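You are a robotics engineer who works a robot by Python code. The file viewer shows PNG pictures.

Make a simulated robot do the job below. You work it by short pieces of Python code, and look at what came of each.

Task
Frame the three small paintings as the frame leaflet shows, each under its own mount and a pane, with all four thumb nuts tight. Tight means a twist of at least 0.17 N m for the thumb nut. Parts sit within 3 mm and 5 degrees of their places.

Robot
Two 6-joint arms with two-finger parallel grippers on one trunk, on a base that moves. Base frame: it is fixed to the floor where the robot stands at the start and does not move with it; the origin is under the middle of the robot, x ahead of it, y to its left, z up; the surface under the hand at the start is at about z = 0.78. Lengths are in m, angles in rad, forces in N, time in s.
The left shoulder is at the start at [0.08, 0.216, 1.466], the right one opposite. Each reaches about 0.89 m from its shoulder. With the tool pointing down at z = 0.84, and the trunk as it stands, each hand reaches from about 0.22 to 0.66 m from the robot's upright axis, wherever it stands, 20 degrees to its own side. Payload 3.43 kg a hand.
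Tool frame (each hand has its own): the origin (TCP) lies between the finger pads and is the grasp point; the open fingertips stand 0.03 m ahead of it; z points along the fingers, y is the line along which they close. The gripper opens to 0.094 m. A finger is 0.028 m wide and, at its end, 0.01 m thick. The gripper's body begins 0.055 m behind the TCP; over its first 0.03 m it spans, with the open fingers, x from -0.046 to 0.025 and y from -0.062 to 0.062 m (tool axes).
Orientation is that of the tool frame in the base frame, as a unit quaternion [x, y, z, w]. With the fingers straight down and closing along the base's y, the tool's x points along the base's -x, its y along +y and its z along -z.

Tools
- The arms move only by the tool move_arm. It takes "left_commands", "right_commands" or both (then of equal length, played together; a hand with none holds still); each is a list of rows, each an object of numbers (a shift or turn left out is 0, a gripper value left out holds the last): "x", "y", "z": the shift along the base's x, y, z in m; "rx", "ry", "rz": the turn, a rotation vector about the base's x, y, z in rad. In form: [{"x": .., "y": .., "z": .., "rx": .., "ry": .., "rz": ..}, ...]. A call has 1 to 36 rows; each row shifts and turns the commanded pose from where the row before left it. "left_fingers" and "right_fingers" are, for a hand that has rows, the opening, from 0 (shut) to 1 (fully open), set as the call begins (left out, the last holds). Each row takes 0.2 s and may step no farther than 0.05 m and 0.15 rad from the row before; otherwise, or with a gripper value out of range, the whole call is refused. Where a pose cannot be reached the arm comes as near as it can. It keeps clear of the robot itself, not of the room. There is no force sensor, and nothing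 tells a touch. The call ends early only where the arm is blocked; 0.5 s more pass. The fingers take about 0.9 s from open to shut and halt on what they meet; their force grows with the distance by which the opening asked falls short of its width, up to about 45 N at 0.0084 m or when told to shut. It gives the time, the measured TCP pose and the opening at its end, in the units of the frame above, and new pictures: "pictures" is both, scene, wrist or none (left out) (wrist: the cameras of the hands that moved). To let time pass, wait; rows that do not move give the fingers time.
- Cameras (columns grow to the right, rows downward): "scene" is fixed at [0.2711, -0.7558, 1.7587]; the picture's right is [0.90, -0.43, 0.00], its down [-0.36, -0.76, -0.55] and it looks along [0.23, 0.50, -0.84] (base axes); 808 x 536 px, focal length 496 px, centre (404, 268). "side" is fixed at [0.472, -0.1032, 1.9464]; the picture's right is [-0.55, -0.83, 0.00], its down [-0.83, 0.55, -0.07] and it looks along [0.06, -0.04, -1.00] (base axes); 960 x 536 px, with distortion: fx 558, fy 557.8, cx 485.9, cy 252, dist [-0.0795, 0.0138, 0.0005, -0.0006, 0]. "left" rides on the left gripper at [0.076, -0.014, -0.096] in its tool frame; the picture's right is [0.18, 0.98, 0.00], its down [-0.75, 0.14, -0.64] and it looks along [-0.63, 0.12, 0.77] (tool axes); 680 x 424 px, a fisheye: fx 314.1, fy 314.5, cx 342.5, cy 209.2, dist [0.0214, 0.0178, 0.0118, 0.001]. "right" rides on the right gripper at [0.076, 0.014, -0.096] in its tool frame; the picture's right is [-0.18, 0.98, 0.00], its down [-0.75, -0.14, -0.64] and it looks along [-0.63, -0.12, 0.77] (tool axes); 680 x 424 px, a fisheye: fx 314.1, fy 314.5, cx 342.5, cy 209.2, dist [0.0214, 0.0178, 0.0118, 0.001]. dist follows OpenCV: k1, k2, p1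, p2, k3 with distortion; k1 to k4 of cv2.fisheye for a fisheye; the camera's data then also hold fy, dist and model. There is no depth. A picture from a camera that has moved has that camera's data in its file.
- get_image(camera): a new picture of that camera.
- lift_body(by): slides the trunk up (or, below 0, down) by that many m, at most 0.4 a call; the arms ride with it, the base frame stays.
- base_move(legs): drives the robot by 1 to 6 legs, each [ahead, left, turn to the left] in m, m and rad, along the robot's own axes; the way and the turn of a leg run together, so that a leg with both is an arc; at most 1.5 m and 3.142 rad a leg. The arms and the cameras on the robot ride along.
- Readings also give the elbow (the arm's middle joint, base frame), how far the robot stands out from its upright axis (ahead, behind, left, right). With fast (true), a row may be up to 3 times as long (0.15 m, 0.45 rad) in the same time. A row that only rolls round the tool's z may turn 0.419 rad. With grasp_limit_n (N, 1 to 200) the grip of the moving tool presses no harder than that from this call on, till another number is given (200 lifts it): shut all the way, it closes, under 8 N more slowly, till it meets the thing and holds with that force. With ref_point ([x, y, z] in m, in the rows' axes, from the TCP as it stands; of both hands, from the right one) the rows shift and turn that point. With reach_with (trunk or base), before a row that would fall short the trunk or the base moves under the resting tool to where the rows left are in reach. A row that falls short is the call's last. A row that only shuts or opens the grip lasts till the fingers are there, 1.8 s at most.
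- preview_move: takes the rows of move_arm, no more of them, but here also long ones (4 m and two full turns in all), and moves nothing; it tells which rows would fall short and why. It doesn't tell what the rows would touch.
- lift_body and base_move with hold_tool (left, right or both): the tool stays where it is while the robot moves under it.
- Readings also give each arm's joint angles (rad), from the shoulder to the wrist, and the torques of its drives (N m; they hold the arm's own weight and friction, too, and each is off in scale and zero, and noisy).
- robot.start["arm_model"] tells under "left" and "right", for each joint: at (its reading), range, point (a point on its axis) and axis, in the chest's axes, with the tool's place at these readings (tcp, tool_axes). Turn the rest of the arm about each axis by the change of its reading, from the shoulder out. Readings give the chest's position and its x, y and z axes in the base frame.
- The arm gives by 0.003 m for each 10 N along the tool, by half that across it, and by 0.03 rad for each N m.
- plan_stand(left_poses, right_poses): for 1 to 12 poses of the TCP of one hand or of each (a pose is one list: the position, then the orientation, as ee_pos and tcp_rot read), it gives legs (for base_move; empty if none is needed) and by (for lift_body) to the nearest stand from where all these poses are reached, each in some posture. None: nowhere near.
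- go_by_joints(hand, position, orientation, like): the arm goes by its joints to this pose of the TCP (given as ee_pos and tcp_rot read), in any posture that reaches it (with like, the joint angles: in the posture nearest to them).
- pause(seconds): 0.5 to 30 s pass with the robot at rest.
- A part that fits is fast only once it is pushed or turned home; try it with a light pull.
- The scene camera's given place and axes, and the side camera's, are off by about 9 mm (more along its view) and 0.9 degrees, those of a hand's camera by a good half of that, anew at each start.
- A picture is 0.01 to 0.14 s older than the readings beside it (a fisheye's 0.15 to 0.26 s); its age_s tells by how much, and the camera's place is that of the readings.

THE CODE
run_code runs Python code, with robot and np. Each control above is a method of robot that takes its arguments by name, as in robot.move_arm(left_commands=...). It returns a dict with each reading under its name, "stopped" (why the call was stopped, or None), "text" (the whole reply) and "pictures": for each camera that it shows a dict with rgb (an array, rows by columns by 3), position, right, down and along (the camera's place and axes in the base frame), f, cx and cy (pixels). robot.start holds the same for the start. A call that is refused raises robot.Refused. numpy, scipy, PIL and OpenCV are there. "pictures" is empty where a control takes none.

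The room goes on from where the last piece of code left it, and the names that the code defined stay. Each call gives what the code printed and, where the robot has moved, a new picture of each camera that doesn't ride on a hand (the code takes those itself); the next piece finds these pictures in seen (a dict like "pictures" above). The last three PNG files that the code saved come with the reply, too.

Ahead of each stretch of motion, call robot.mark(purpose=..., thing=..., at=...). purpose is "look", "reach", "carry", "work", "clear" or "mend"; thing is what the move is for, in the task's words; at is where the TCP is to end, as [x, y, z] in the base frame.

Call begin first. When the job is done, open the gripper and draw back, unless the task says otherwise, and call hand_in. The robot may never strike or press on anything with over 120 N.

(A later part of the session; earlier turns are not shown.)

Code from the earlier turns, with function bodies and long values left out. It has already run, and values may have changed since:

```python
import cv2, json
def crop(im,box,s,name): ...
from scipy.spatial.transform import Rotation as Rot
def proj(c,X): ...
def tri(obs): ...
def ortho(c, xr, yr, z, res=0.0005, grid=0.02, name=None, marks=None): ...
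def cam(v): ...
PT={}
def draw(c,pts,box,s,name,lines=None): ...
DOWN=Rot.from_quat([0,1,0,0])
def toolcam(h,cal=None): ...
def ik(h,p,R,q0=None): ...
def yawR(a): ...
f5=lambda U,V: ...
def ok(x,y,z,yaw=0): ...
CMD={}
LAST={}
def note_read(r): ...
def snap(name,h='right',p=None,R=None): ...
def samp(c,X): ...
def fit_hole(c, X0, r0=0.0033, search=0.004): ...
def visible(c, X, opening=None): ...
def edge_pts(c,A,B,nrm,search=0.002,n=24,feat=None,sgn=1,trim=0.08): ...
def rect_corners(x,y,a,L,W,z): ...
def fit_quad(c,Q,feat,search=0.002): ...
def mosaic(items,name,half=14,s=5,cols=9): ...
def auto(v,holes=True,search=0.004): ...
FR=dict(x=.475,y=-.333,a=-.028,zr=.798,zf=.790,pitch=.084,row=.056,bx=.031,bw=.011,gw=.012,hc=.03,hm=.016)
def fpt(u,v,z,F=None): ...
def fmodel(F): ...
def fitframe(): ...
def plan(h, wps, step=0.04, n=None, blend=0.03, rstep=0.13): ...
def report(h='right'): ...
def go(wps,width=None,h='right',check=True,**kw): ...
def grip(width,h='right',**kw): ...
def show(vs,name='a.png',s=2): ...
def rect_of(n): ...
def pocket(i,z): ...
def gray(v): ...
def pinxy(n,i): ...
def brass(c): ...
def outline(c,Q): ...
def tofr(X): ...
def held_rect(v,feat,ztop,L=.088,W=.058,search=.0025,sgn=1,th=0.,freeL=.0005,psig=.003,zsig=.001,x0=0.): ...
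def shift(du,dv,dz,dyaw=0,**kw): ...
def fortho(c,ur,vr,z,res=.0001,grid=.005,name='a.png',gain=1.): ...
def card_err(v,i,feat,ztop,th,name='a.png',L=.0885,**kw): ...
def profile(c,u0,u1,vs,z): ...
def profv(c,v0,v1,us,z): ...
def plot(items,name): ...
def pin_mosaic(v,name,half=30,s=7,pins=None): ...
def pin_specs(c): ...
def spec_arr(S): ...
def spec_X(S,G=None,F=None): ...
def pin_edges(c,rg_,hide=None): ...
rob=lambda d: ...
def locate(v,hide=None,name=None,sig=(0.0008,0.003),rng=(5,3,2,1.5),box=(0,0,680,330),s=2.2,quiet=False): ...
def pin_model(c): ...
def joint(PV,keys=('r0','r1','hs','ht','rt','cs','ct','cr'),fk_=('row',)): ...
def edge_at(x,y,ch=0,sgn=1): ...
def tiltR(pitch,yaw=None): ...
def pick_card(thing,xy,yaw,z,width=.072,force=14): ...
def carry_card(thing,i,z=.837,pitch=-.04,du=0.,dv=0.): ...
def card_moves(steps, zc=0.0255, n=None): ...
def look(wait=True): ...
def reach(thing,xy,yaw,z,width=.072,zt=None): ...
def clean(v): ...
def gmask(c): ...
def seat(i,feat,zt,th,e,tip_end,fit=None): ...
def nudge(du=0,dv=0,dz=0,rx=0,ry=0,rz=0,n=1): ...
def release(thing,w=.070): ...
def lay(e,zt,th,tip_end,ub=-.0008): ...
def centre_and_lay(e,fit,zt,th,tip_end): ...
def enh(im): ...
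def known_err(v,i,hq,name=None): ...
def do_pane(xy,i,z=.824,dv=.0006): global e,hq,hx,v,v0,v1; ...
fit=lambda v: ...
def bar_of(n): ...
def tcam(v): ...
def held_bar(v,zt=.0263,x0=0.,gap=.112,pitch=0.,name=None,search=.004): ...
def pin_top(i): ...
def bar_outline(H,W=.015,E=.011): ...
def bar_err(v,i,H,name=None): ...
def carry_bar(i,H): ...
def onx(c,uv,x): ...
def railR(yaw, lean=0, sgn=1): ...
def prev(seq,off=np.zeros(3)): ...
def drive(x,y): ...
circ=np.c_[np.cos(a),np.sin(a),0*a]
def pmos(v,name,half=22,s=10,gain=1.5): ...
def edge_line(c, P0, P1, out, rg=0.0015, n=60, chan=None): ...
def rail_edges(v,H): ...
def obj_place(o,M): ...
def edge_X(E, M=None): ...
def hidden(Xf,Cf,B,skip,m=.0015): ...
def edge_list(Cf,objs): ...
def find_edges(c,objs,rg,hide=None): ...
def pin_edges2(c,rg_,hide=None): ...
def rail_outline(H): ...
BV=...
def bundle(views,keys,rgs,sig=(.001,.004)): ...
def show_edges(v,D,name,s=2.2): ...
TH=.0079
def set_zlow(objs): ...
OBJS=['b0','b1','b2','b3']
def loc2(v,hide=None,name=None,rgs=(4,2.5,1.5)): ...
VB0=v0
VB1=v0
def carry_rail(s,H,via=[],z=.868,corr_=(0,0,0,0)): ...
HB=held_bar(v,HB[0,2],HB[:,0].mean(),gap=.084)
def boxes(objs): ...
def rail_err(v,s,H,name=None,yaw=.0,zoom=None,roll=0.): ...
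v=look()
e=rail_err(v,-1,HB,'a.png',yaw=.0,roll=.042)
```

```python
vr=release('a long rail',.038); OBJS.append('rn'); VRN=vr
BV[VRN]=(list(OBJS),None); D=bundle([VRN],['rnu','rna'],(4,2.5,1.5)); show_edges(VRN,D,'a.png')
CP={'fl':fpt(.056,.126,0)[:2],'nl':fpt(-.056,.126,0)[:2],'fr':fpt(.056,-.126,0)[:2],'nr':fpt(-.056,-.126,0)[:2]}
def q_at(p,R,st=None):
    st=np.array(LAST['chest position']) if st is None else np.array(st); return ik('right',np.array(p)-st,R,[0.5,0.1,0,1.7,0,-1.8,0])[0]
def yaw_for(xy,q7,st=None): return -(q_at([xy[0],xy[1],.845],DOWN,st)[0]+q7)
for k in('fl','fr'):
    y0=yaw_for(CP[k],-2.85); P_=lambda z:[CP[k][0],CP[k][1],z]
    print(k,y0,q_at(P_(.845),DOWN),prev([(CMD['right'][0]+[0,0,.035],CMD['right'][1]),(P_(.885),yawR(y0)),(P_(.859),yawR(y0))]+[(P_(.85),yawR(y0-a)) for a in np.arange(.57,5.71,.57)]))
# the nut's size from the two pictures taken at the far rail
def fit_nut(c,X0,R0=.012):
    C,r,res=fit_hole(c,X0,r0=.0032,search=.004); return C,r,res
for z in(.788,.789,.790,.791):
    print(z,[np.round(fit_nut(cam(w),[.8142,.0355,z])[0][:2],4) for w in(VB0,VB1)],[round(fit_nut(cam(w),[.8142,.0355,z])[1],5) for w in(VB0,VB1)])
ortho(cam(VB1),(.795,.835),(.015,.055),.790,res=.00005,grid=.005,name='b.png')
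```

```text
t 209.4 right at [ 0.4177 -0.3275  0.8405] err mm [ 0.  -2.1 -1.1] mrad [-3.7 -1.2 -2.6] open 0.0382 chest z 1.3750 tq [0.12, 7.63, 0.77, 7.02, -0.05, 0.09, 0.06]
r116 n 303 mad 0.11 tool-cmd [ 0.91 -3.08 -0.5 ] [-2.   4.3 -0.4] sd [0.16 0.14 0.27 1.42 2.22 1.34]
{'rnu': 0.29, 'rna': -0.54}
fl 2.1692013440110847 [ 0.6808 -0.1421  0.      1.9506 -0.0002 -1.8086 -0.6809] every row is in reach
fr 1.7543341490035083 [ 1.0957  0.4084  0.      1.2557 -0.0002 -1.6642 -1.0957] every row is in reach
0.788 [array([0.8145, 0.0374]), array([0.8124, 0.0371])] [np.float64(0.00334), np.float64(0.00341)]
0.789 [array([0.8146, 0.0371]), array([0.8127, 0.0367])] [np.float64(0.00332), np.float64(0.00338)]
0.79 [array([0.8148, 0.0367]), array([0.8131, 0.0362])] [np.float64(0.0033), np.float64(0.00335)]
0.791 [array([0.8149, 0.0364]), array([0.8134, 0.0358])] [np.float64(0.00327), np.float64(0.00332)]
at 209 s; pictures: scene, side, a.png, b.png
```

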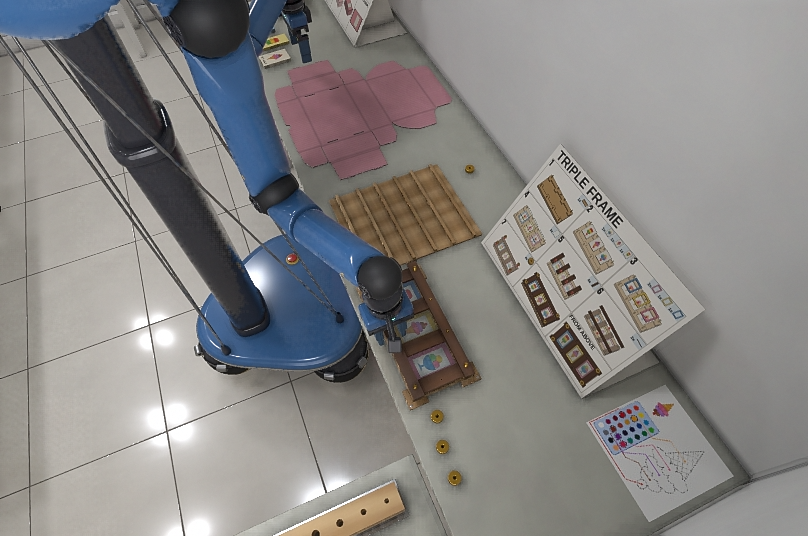

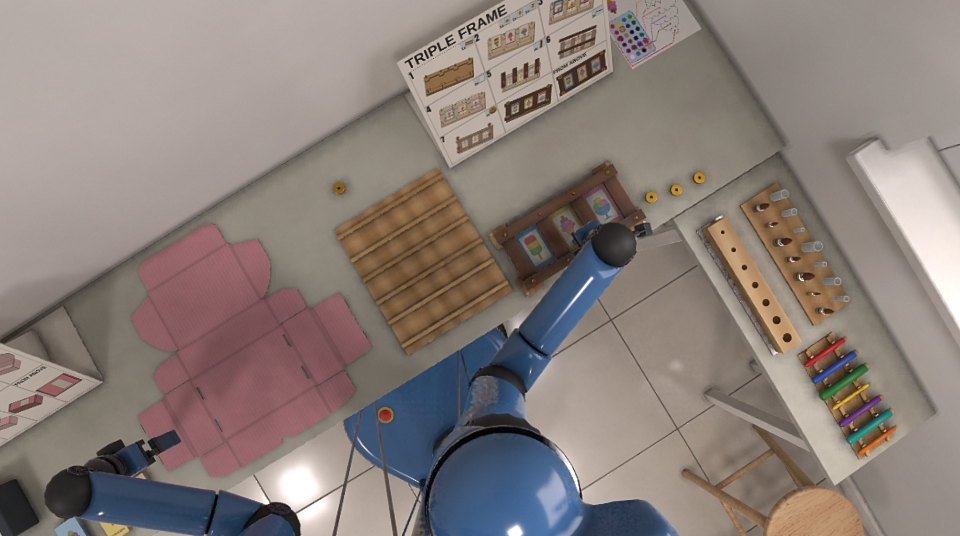

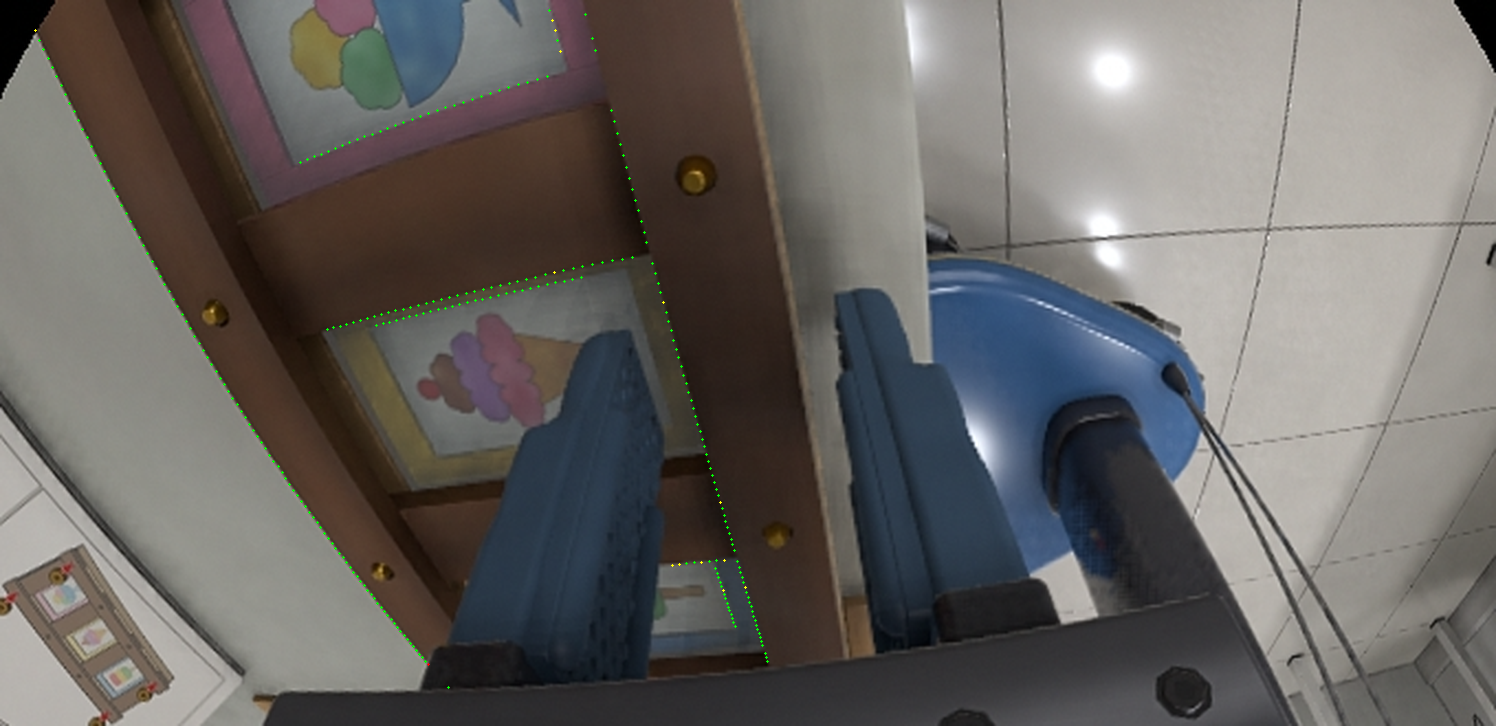

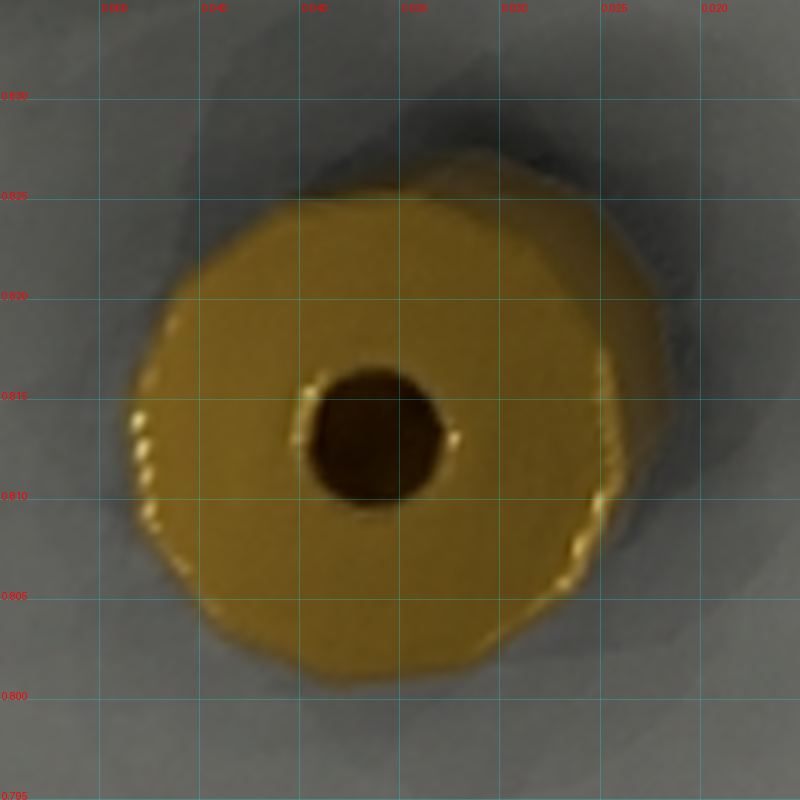

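```python
for n in('N1','N2','N3'):
    obs=[]
    for w in('r86','r88','r89','r90','r94','r96','r97','r98'):
        c=cam(w); uv=proj(c,PT[n])
        if uv[0]<14: continue
        C,r,res=fit_hole(c,PT[n],r0=.0032,search=.005); obs.append((c,proj(c,C)))
    X,rs=tri(obs); print(n,np.round(X,4),np.round(np.array(rs),1).tolist()); PT[n+'h']=X
def prism(C,R,z0,z1,ph=0):
    a=ph+np.arange(13)*np.pi/6; ring=np.c_[C[0]+R*np.cos(a),C[1]+R*np.sin(a)]
    return [np.c_[ring,np.full(13,z0)],np.c_[ring,np.full(13,z1)]]
c=dict(cam('r97')); c['rgb']=np.clip(c['rgb']*1.5,0,255).astype(np.uint8)
draw(c,[PT['N1h'],PT['N2h']],(0,115,110,185),12,'a.png',prism(PT['N1h'],.0124,.7778,PT['N1h'][2])+prism(PT['N2h'],.0124,.7778,PT['N2h'][2]))
crop(c['rgb'],(0,115,110,185),12,'b.png')
```

```text
N1 [ 0.434  -0.5172  0.7899] [[-0.1, -0.0], [-0.0, 0.1], [0.0, 0.0], [0.1, -0.1], [0.5, -0.2], [-0.3, -0.0], [-0.0, 0.1], [-0.1, 0.1]]
N2 [ 0.417  -0.5726  0.7902] [[-0.1, 0.0], [0.1, -0.0], [-0.0, 0.1], [0.0, 0.2], [0.2, -0.3], [-0.2, 0.1]]
N3 [ 0.4116 -0.6316  0.7898] [[-0.0, 0.0], [-0.1, -0.1], [0.1, 0.0], [0.0, 0.1]]
at 209 s; pictures: a.png, b.png
```

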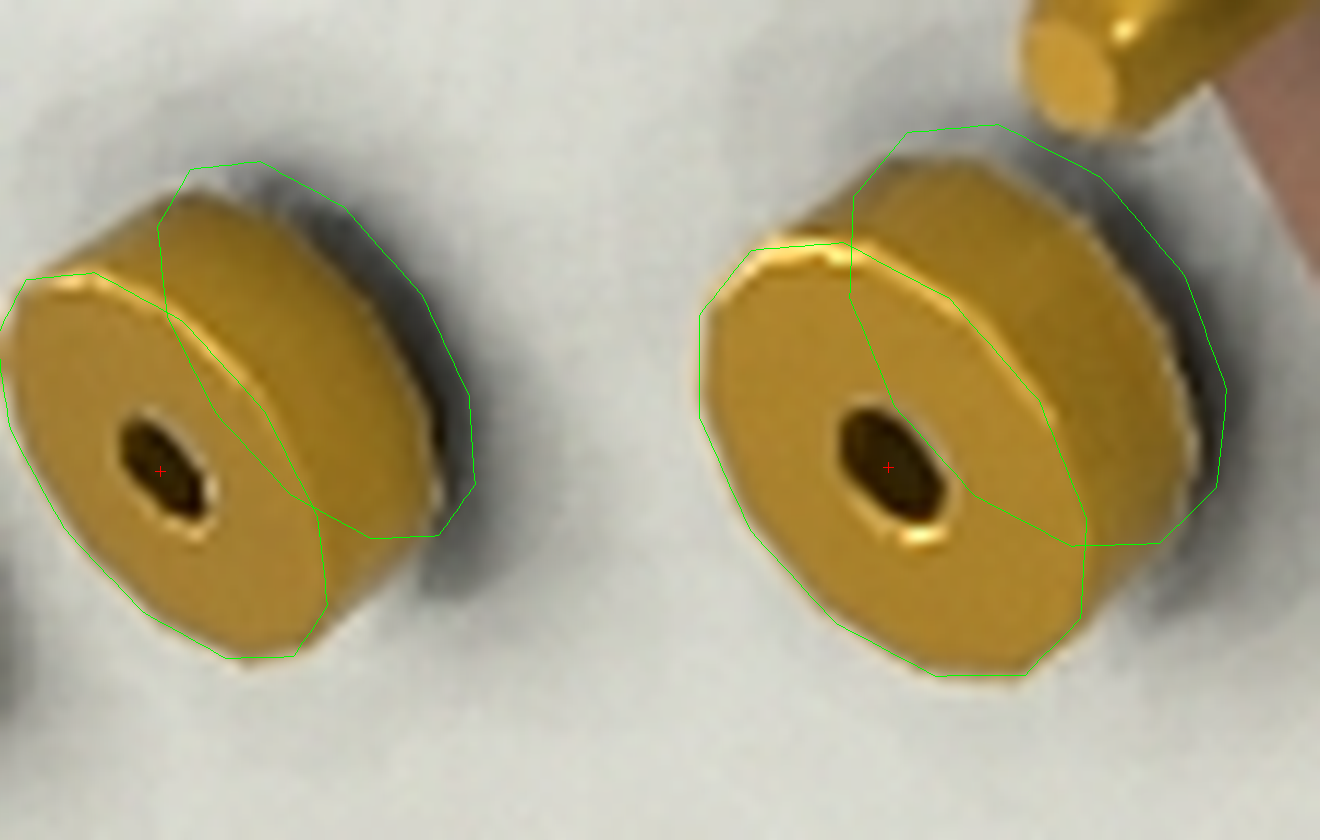

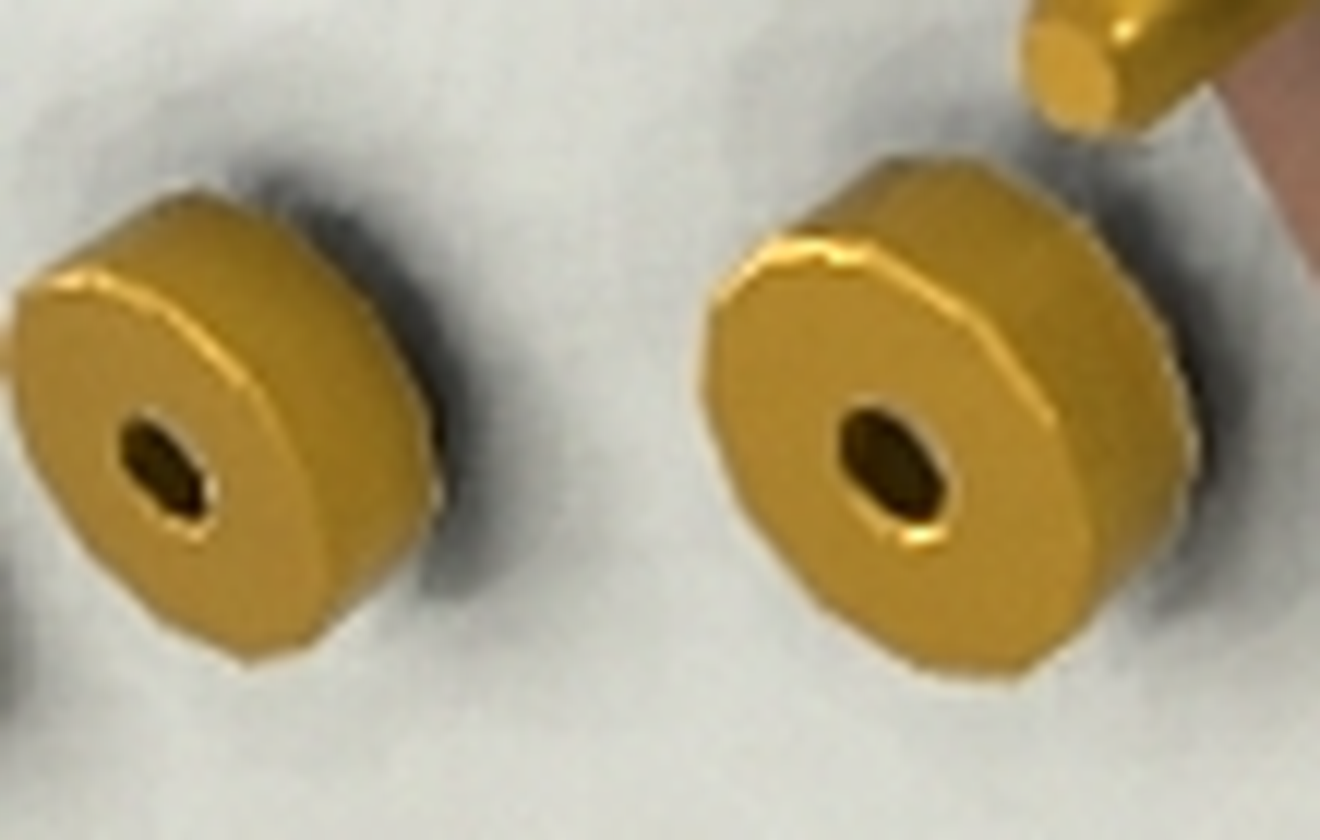

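```python
AX=np.array([-.0012,-.0003])   # the roll axis in the camera's tool frame
def nut_in_hand(v,z=.022,xy=None,name=None,search=.005):
    c=tcam(v); xy=AX if xy is None else xy
    C,r,res=fit_hole(c,[xy[0],xy[1],z],r0=.0033,search=search)
    print('nut hole in tool mm',np.round(C*1e3,2),'r %.2f res %.2f'%(r*1e3,res),'off axis',np.round((C[:2]-AX)*1e3,2))
    if name:
        c=dict(c); c['rgb']=np.clip(c['rgb']*1.6,0,255).astype(np.uint8)
        draw(c,[C],(285,115,395,225),8,name,[C+r*circ]+prism(C,.0124,z,z+.009))
    return C
p=CMD['right'][0]; robot.mark(purpose='reach',thing='a thumb nut',at=[.8150,.0363,.8125])
y4=np.radians(125)
go([([p[0],p[1],.878],None),([.64,-.07,.878],yawR(1.85)),([.8150,.0363,.862],yawR(y4)),([.8150,.0363,.8130],None)],width=.040,blend=.03)
v0=look(); z=cam(v0)['tool'][0][2]-.790; C=nut_in_hand(v0,z,name='b.png'); show([v0],'a.png')
```

```text
t 213.7 right at [0.8136 0.0355 0.8127] err mm [-1.4 -0.8 -0.3] mrad [ 0.8 -7.2 -4.9] open 0.0400 chest z 1.3751 tq [-0.15, 15.89, 0.71, 7.1, -0.12, 0.17, 0.09]
nut hole in tool mm [-2.55 -0.12 22.72] r 3.36 res 0.11 off axis [-1.35  0.18]
at 214 s; pictures: scene, side, b.png, a.png
```

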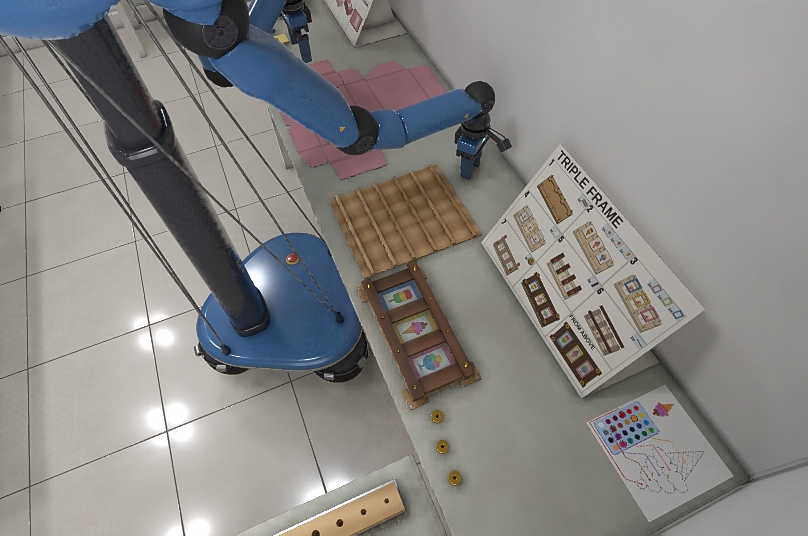

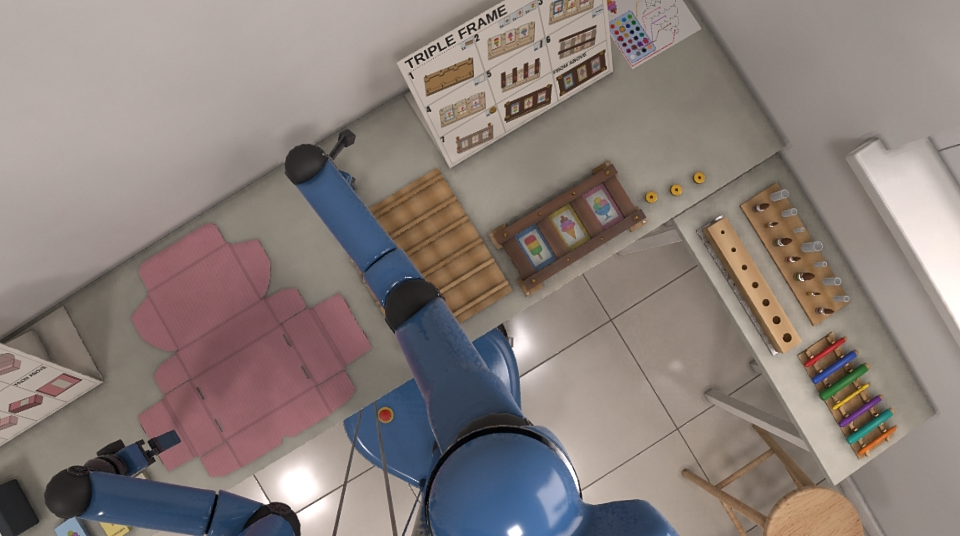

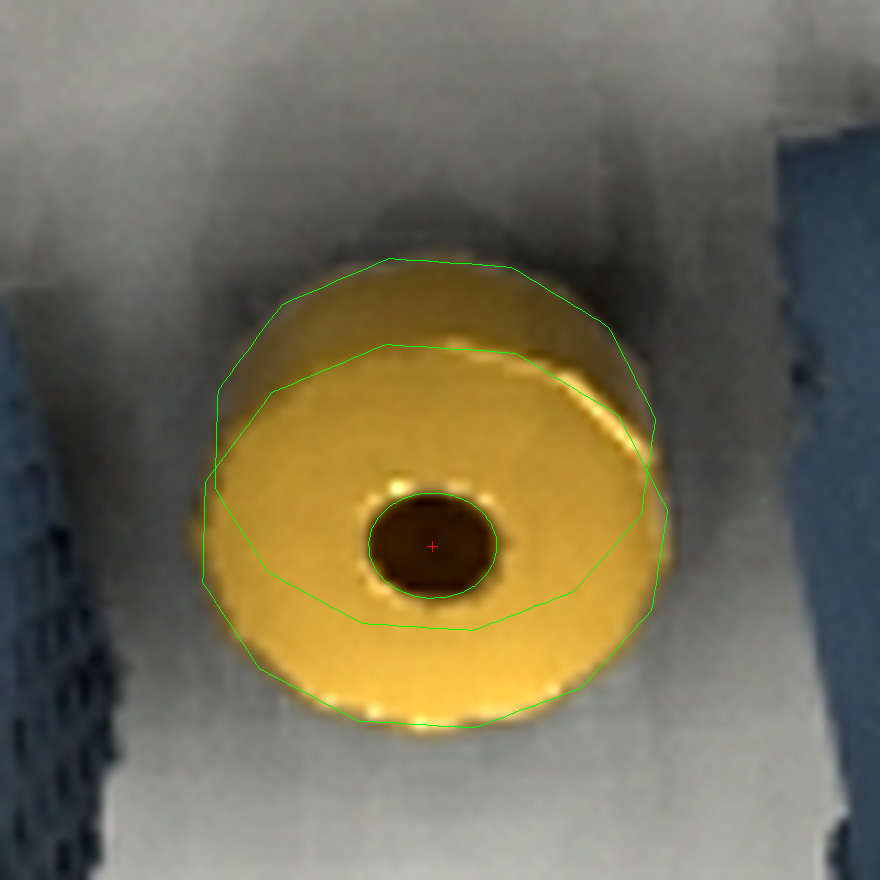

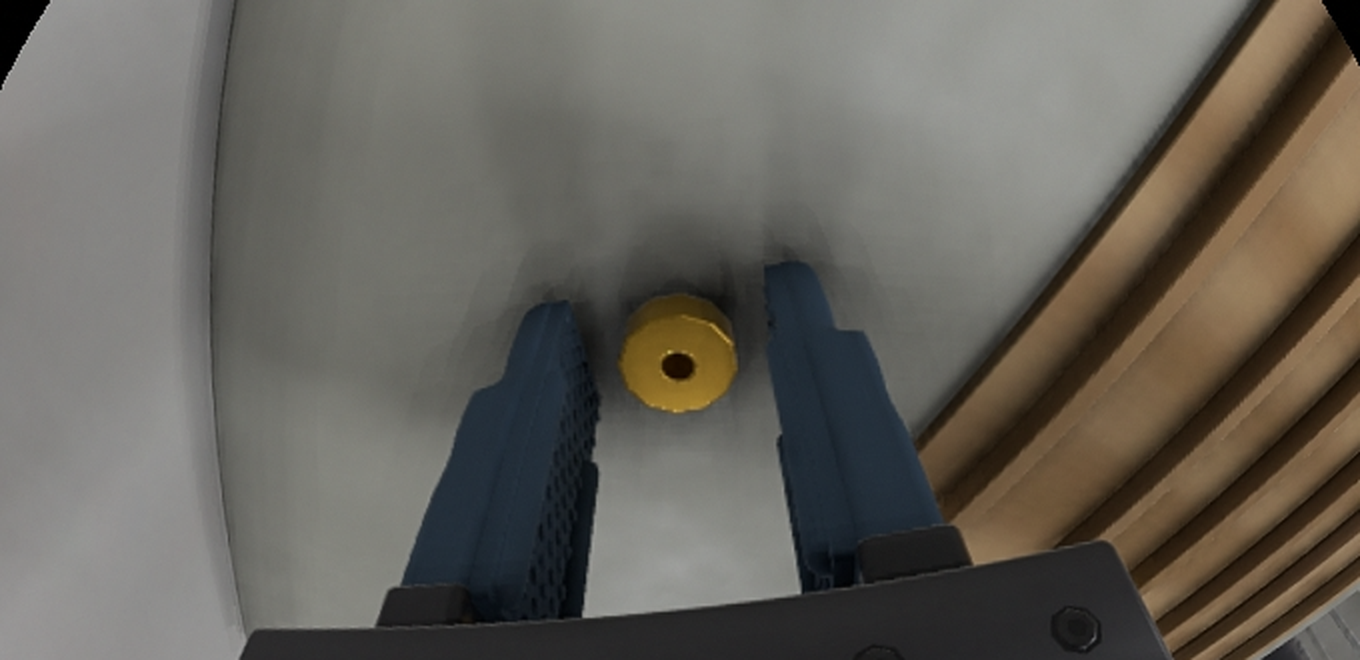

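```python
def toolshift(dx,dy,dz=0,n=1):
    p,R=CMD['right']; d=R.apply([dx,dy,0]); return go([(p+[d[0],d[1],dz],R)],n=n,check=False)
toolshift(-.0012,.0001,-.0004); grip(0,grasp_limit_n=16)
v1=look(False); z=cam(v1)['tool'][0][2]-.790; C=nut_in_hand(v1,z,name='b.png'); print(z)
```

```text
t 214.6 right at [0.8127 0.0341 0.8106] err mm [-1.5 -3.1 -2. ] mrad [-0.1 -8.9 -4.9] open 0.0400 chest z 1.3750 tq [-0.32, 16.1, 0.71, 7.18, -0.09, 0.08, 0.08]
t 216.6 right at [0.8129 0.0346 0.811 ] err mm [-1.3 -2.6 -1.6] mrad [-0.1 -4.5  4. ] open 0.0230 chest z 1.3751 tq [0.3, 16.54, 0.72, 6.55, -0.08, 0.29, 0.01]
nut hole in tool mm [-1.25 -0.18 21.56] r 3.44 res 0.30 off axis [-0.05  0.12]
0.02155547223463694
at 217 s; pictures: scene, side, b.png
```

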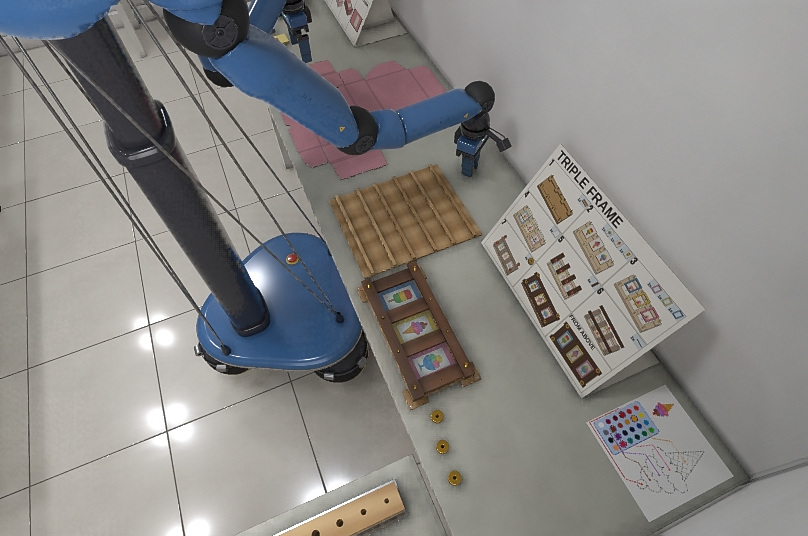

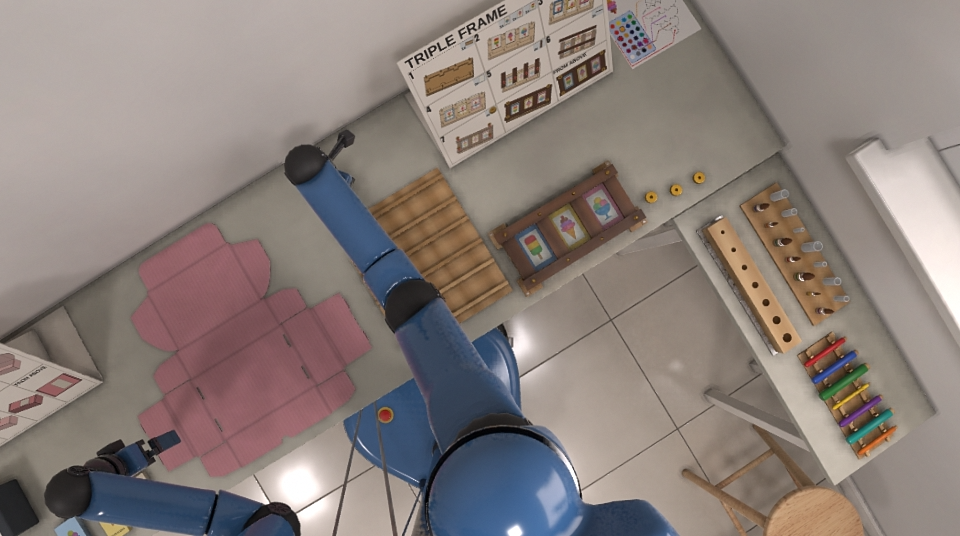

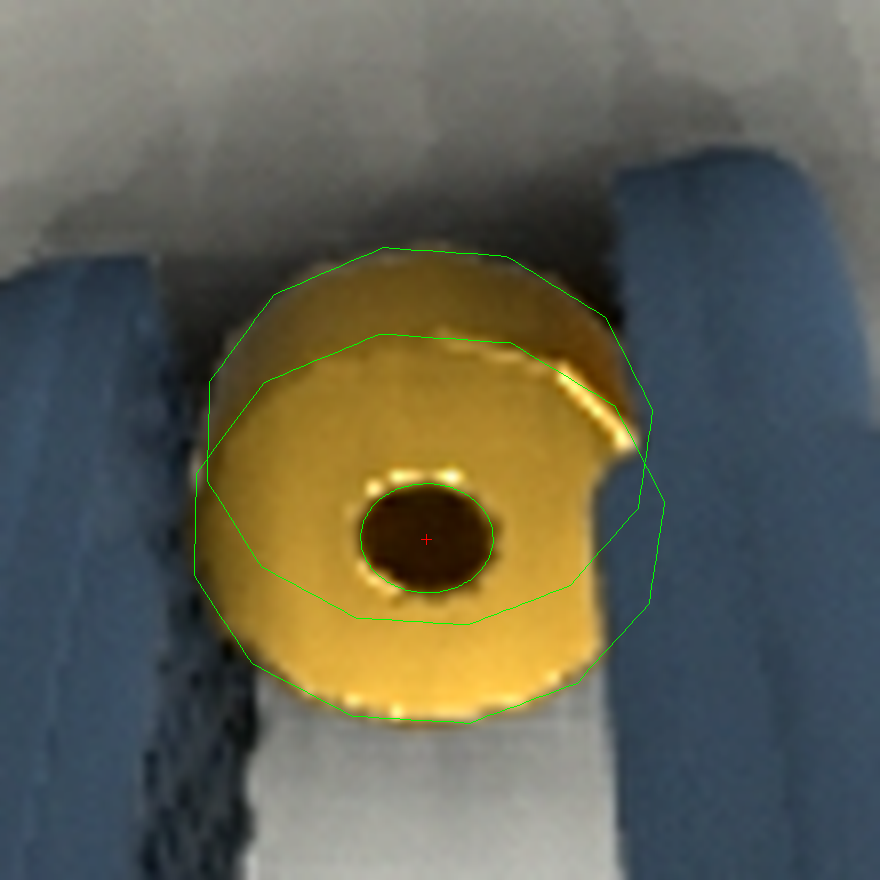

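```python
NUT=np.array([-.00125,-.0002,.0215])
def nut_outline(N):
    c=toolcam('right'); P_=np.vstack(prism(N,.0128,N[2],N[2]+.012)); return cv2.convexHull(proj(c,P_).astype(np.float32)).reshape(-1,2)
def nut_err(v,k,N,name=None,zoom=None):
    c=loc2(v,nut_outline(N),name); tp,tR=c['tool']; Q=tp+tR.apply(N+[0,0,.012]); ax=tp+tR.apply([AX[0],AX[1],N[2]+.012])
    print('nut off the pin mm (x,y), bottom over the tip',np.round((Q-np.r_[CP[k],PTOP])*1e3,2),'axis off',np.round((ax[:2]-CP[k])*1e3,2),'tilt mrad',np.round(tR.apply([0,0,1])[:2]*1e3,1))
    if zoom:
        t=dict(c); t['rgb']=np.clip(t['rgb']*1.6,0,255).astype(np.uint8); T_=np.r_[CP[k],PTOP]
        draw(t,[T_],(295,105,385,195),10,zoom,[T_+.002*circ,T_+[0,0,-.001]+.003*circ,np.r_[CP[k],FR['zr']+2*TH]+.0035*circ])
    return Q-np.r_[CP[k],PTOP]
PTOP=FR['zr']+.0268
def carry_nut(k,via,yaw,off=(-.0003,.0017),z=.882):
    t=np.r_[CP[k]+off,z]; robot.mark(purpose='carry',thing='a thumb nut',at=[t[0],t[1],.857])
    go(via+[(t,yawR(yaw))],blend=.03); return look()
p=CMD['right'][0]
v=carry_nut('fl',[([p[0],p[1],.86],None),([.68,-.05,.882],None)],yaw_for(CP['fl'],-2.88))
nut_in_hand(v,NUT[2]); e=nut_err(v,'fl',NUT,'a.png','b.png')
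```

```text
t 219.8 right at [ 0.5332 -0.2046  0.8817] err mm [-2.  -1.6 -0.3] mrad [-0.9 -6.3 -4.1] open 0.0230 chest z 1.3750 tq [-0.74, 6.76, 0.8, 6.73, -0.15, 0.09, 0.11]
nut hole in tool mm [-1.13 -0.29 21.5 ] r 3.34 res 0.30 off axis [0.07 0.01]
r119 n 215 mad 0.14 tool-cmd [-0.86 -2.79 -0.69] [-2.6 -7.3 -2.2] sd [0.22 0.32 0.35 2.1  2.69 1.91]
nut off the pin mm (x,y), bottom over the tip [-1.48 -0.05 22.85] axis off [-1.37 -0.03] tilt mrad [ 7.3 -2.6]
at 220 s; pictures: scene, side, a.png, b.png
```

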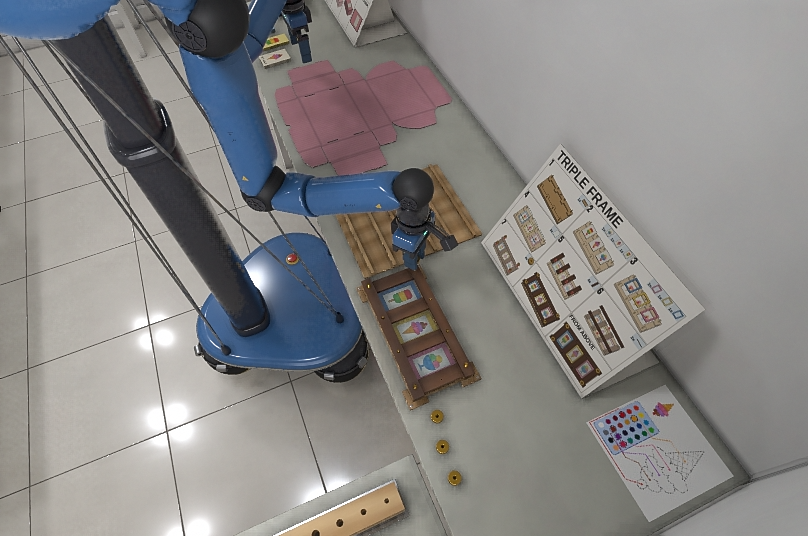

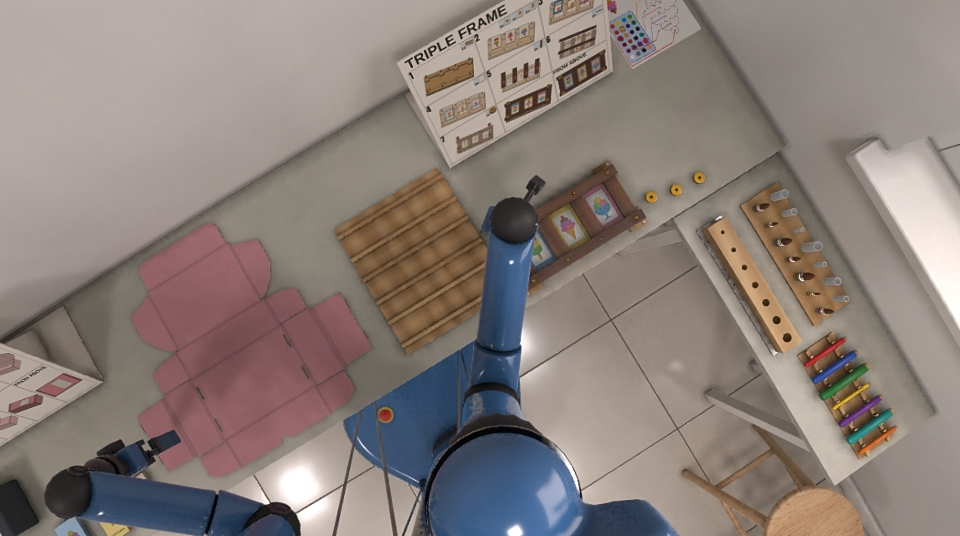

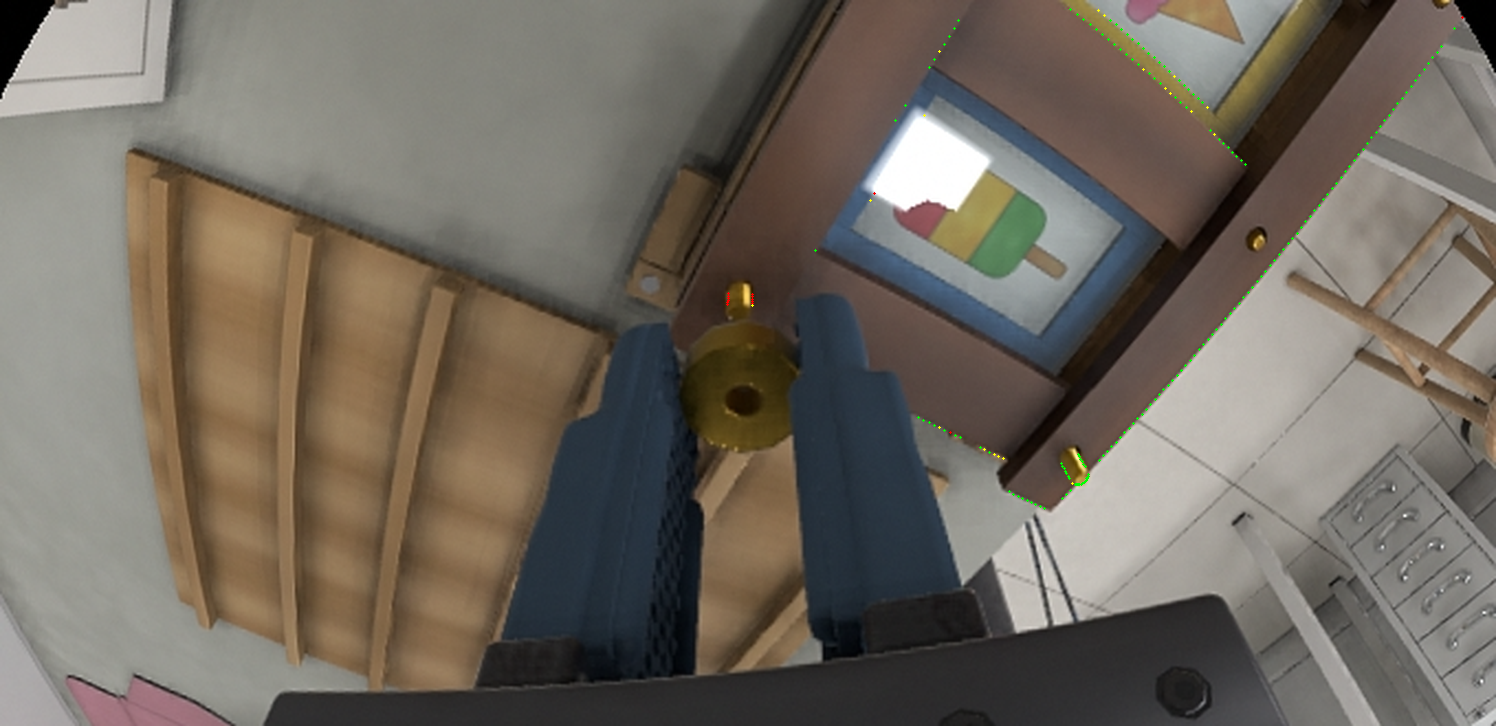

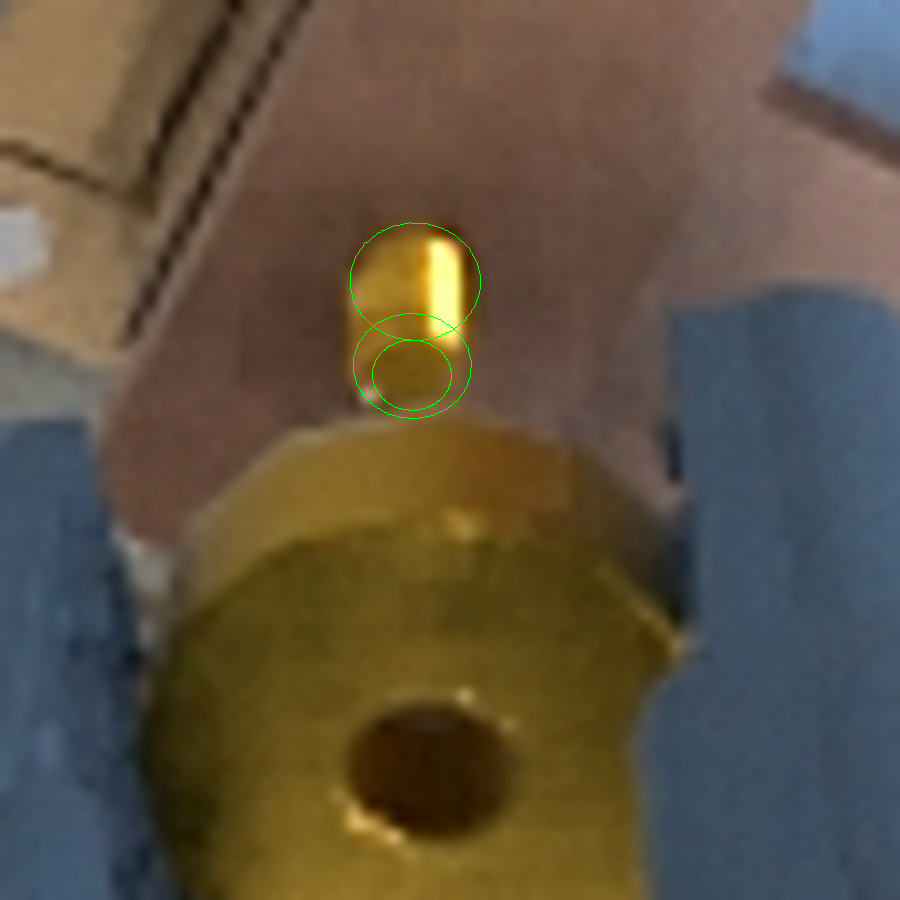

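```python
def nut_move(dx,dy,dz,tilt=(0,0),n=None,first=.5,zc=.0335):
    p,R=CMD['right']; ref=p+R.apply([0,0,zc]); R1=Rot.from_rotvec([-tilt[1],tilt[0],0])*R
    f=lambda k:ref+[dx,dy,dz*k]-R1.apply([0,0,zc])
    return go([(f(first),R1),(f(1),None)],n=n,step=.012,blend=.004,check=False)
nut_move(.0014,0,-.0213,tilt=(.005,-.002))
v=look(); e=nut_err(v,'fl',NUT,'a.png'); report()
```

```text
t 221.3 right at [ 0.5354 -0.2047  0.8618] err mm [-1.4 -1.6  1.1] mrad [-0.2 -5.9  0.4] open 0.0230 chest z 1.3750 tq [-0.38, 5.79, 0.66, 6.81, -0.09, 0.14, 0.09]
r120 n 207 mad 0.10 tool-cmd [ 0.28 -2.34 -0.04] [-3.3 -8.7  5.5] sd [0.15 0.27 0.3  1.96 2.28 1.91]
nut off the pin mm (x,y), bottom over the tip [1.1  0.37 2.19] axis off [1.21 0.39] tilt mrad [ 3.7 -1.3]
t 221.8 right at [ 0.5354 -0.204   0.8609] err mm [-1.4 -0.9  0.2] mrad [-0.2 -5.9  0.4] open 0.0230 chest z 1.3750 tq [-0.15, 6.21, 0.81, 7.12, -0.07, 0.1, 0.05]
at 222 s; pictures: scene, side, a.png
```

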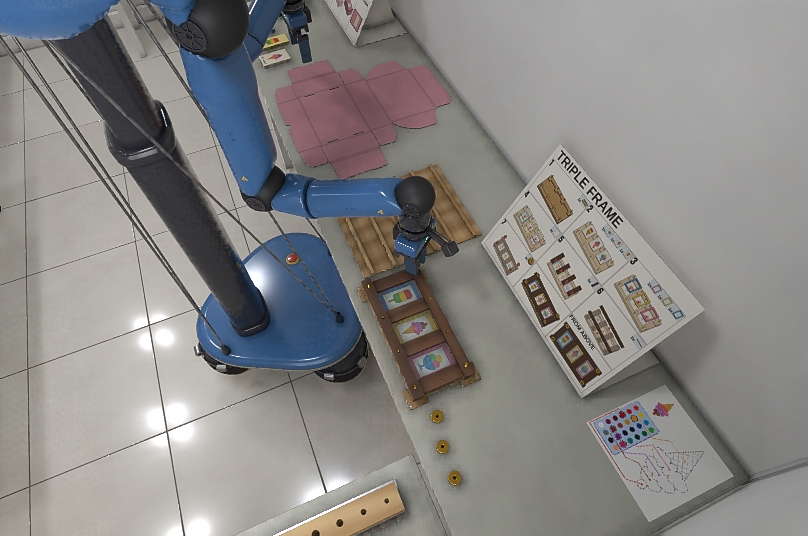

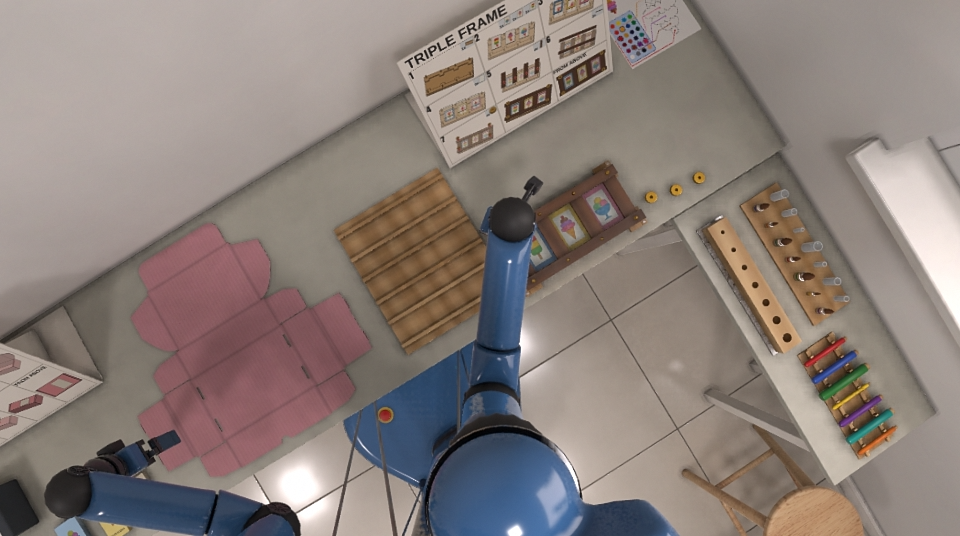

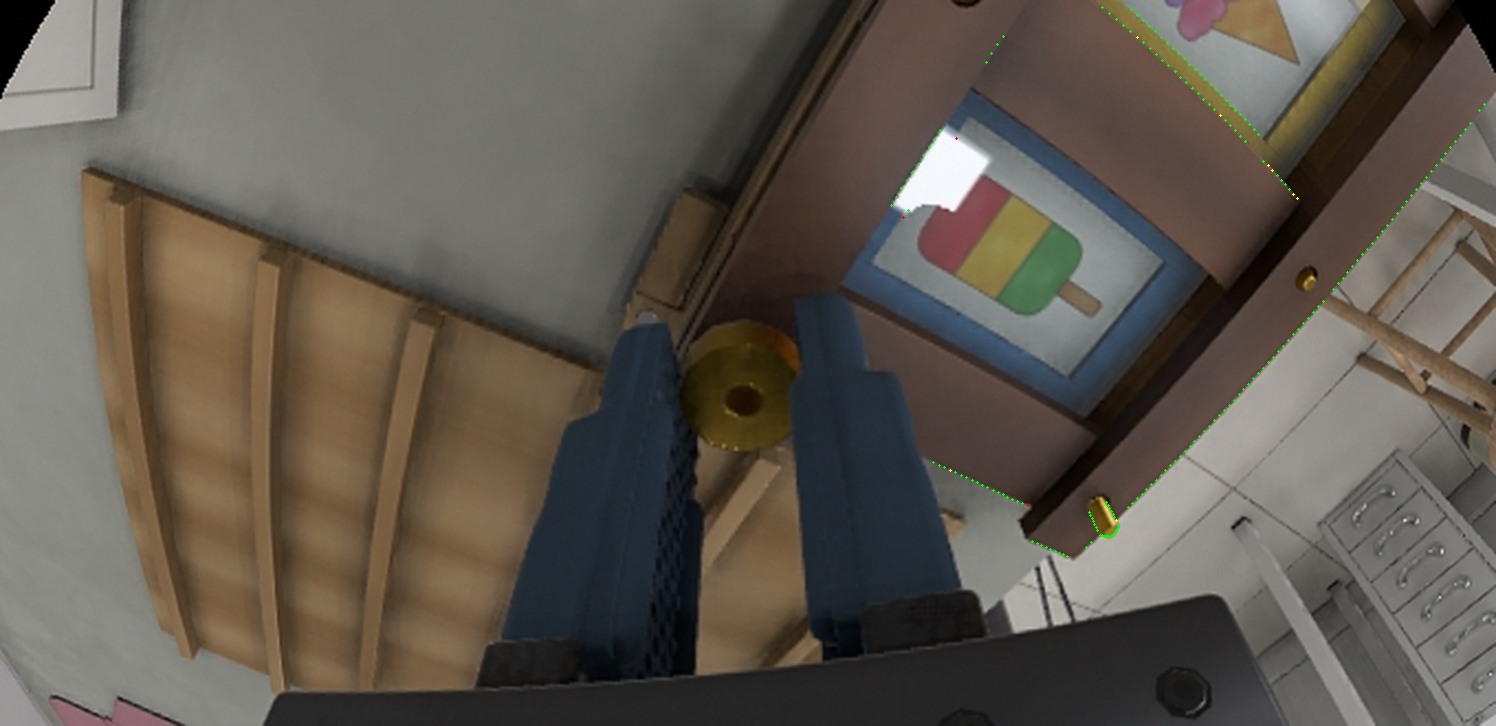

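```python
nut_move(-.0008,-.0003,-.0048,first=.25,n=3)
v=look(); e=nut_err(v,'fl',NUT,'a.png'); report(); nut_in_hand(v,NUT[2])
```

```text
t 222.9 right at [ 0.5359 -0.2055  0.8555] err mm [-0.1 -2.1 -0.4] mrad [-1.1 -3.2  0.4] open 0.0229 chest z 1.3750 tq [-0.02, 6.03, 0.72, 6.95, 0.24, 0.15, 0.02]
r121 n 200 mad 0.11 tool-cmd [ 0.97 -1.97 -0.02] [-3.  -7.   4.4] sd [0.14 0.26 0.29 1.94 2.26 1.9 ]
nut off the pin mm (x,y), bottom over the tip [ 0.93  0.45 -2.58] axis off [1.04 0.47] tilt mrad [ 2. -1.]
t 223.4 right at [ 0.5359 -0.2055  0.8554] err mm [-0.1 -2.1 -0.5] mrad [-0.2 -5.9  0.4] open 0.0229 chest z 1.3750 tq [-0.46, 6.32, 0.8, 7.08, 0.16, 0.16, 0.05]
nut hole in tool mm [-1.16 -0.37 21.5 ] r 3.41 res 0.34 off axis [ 0.04 -0.07]
at 223 s; pictures: scene, side, a.png
```

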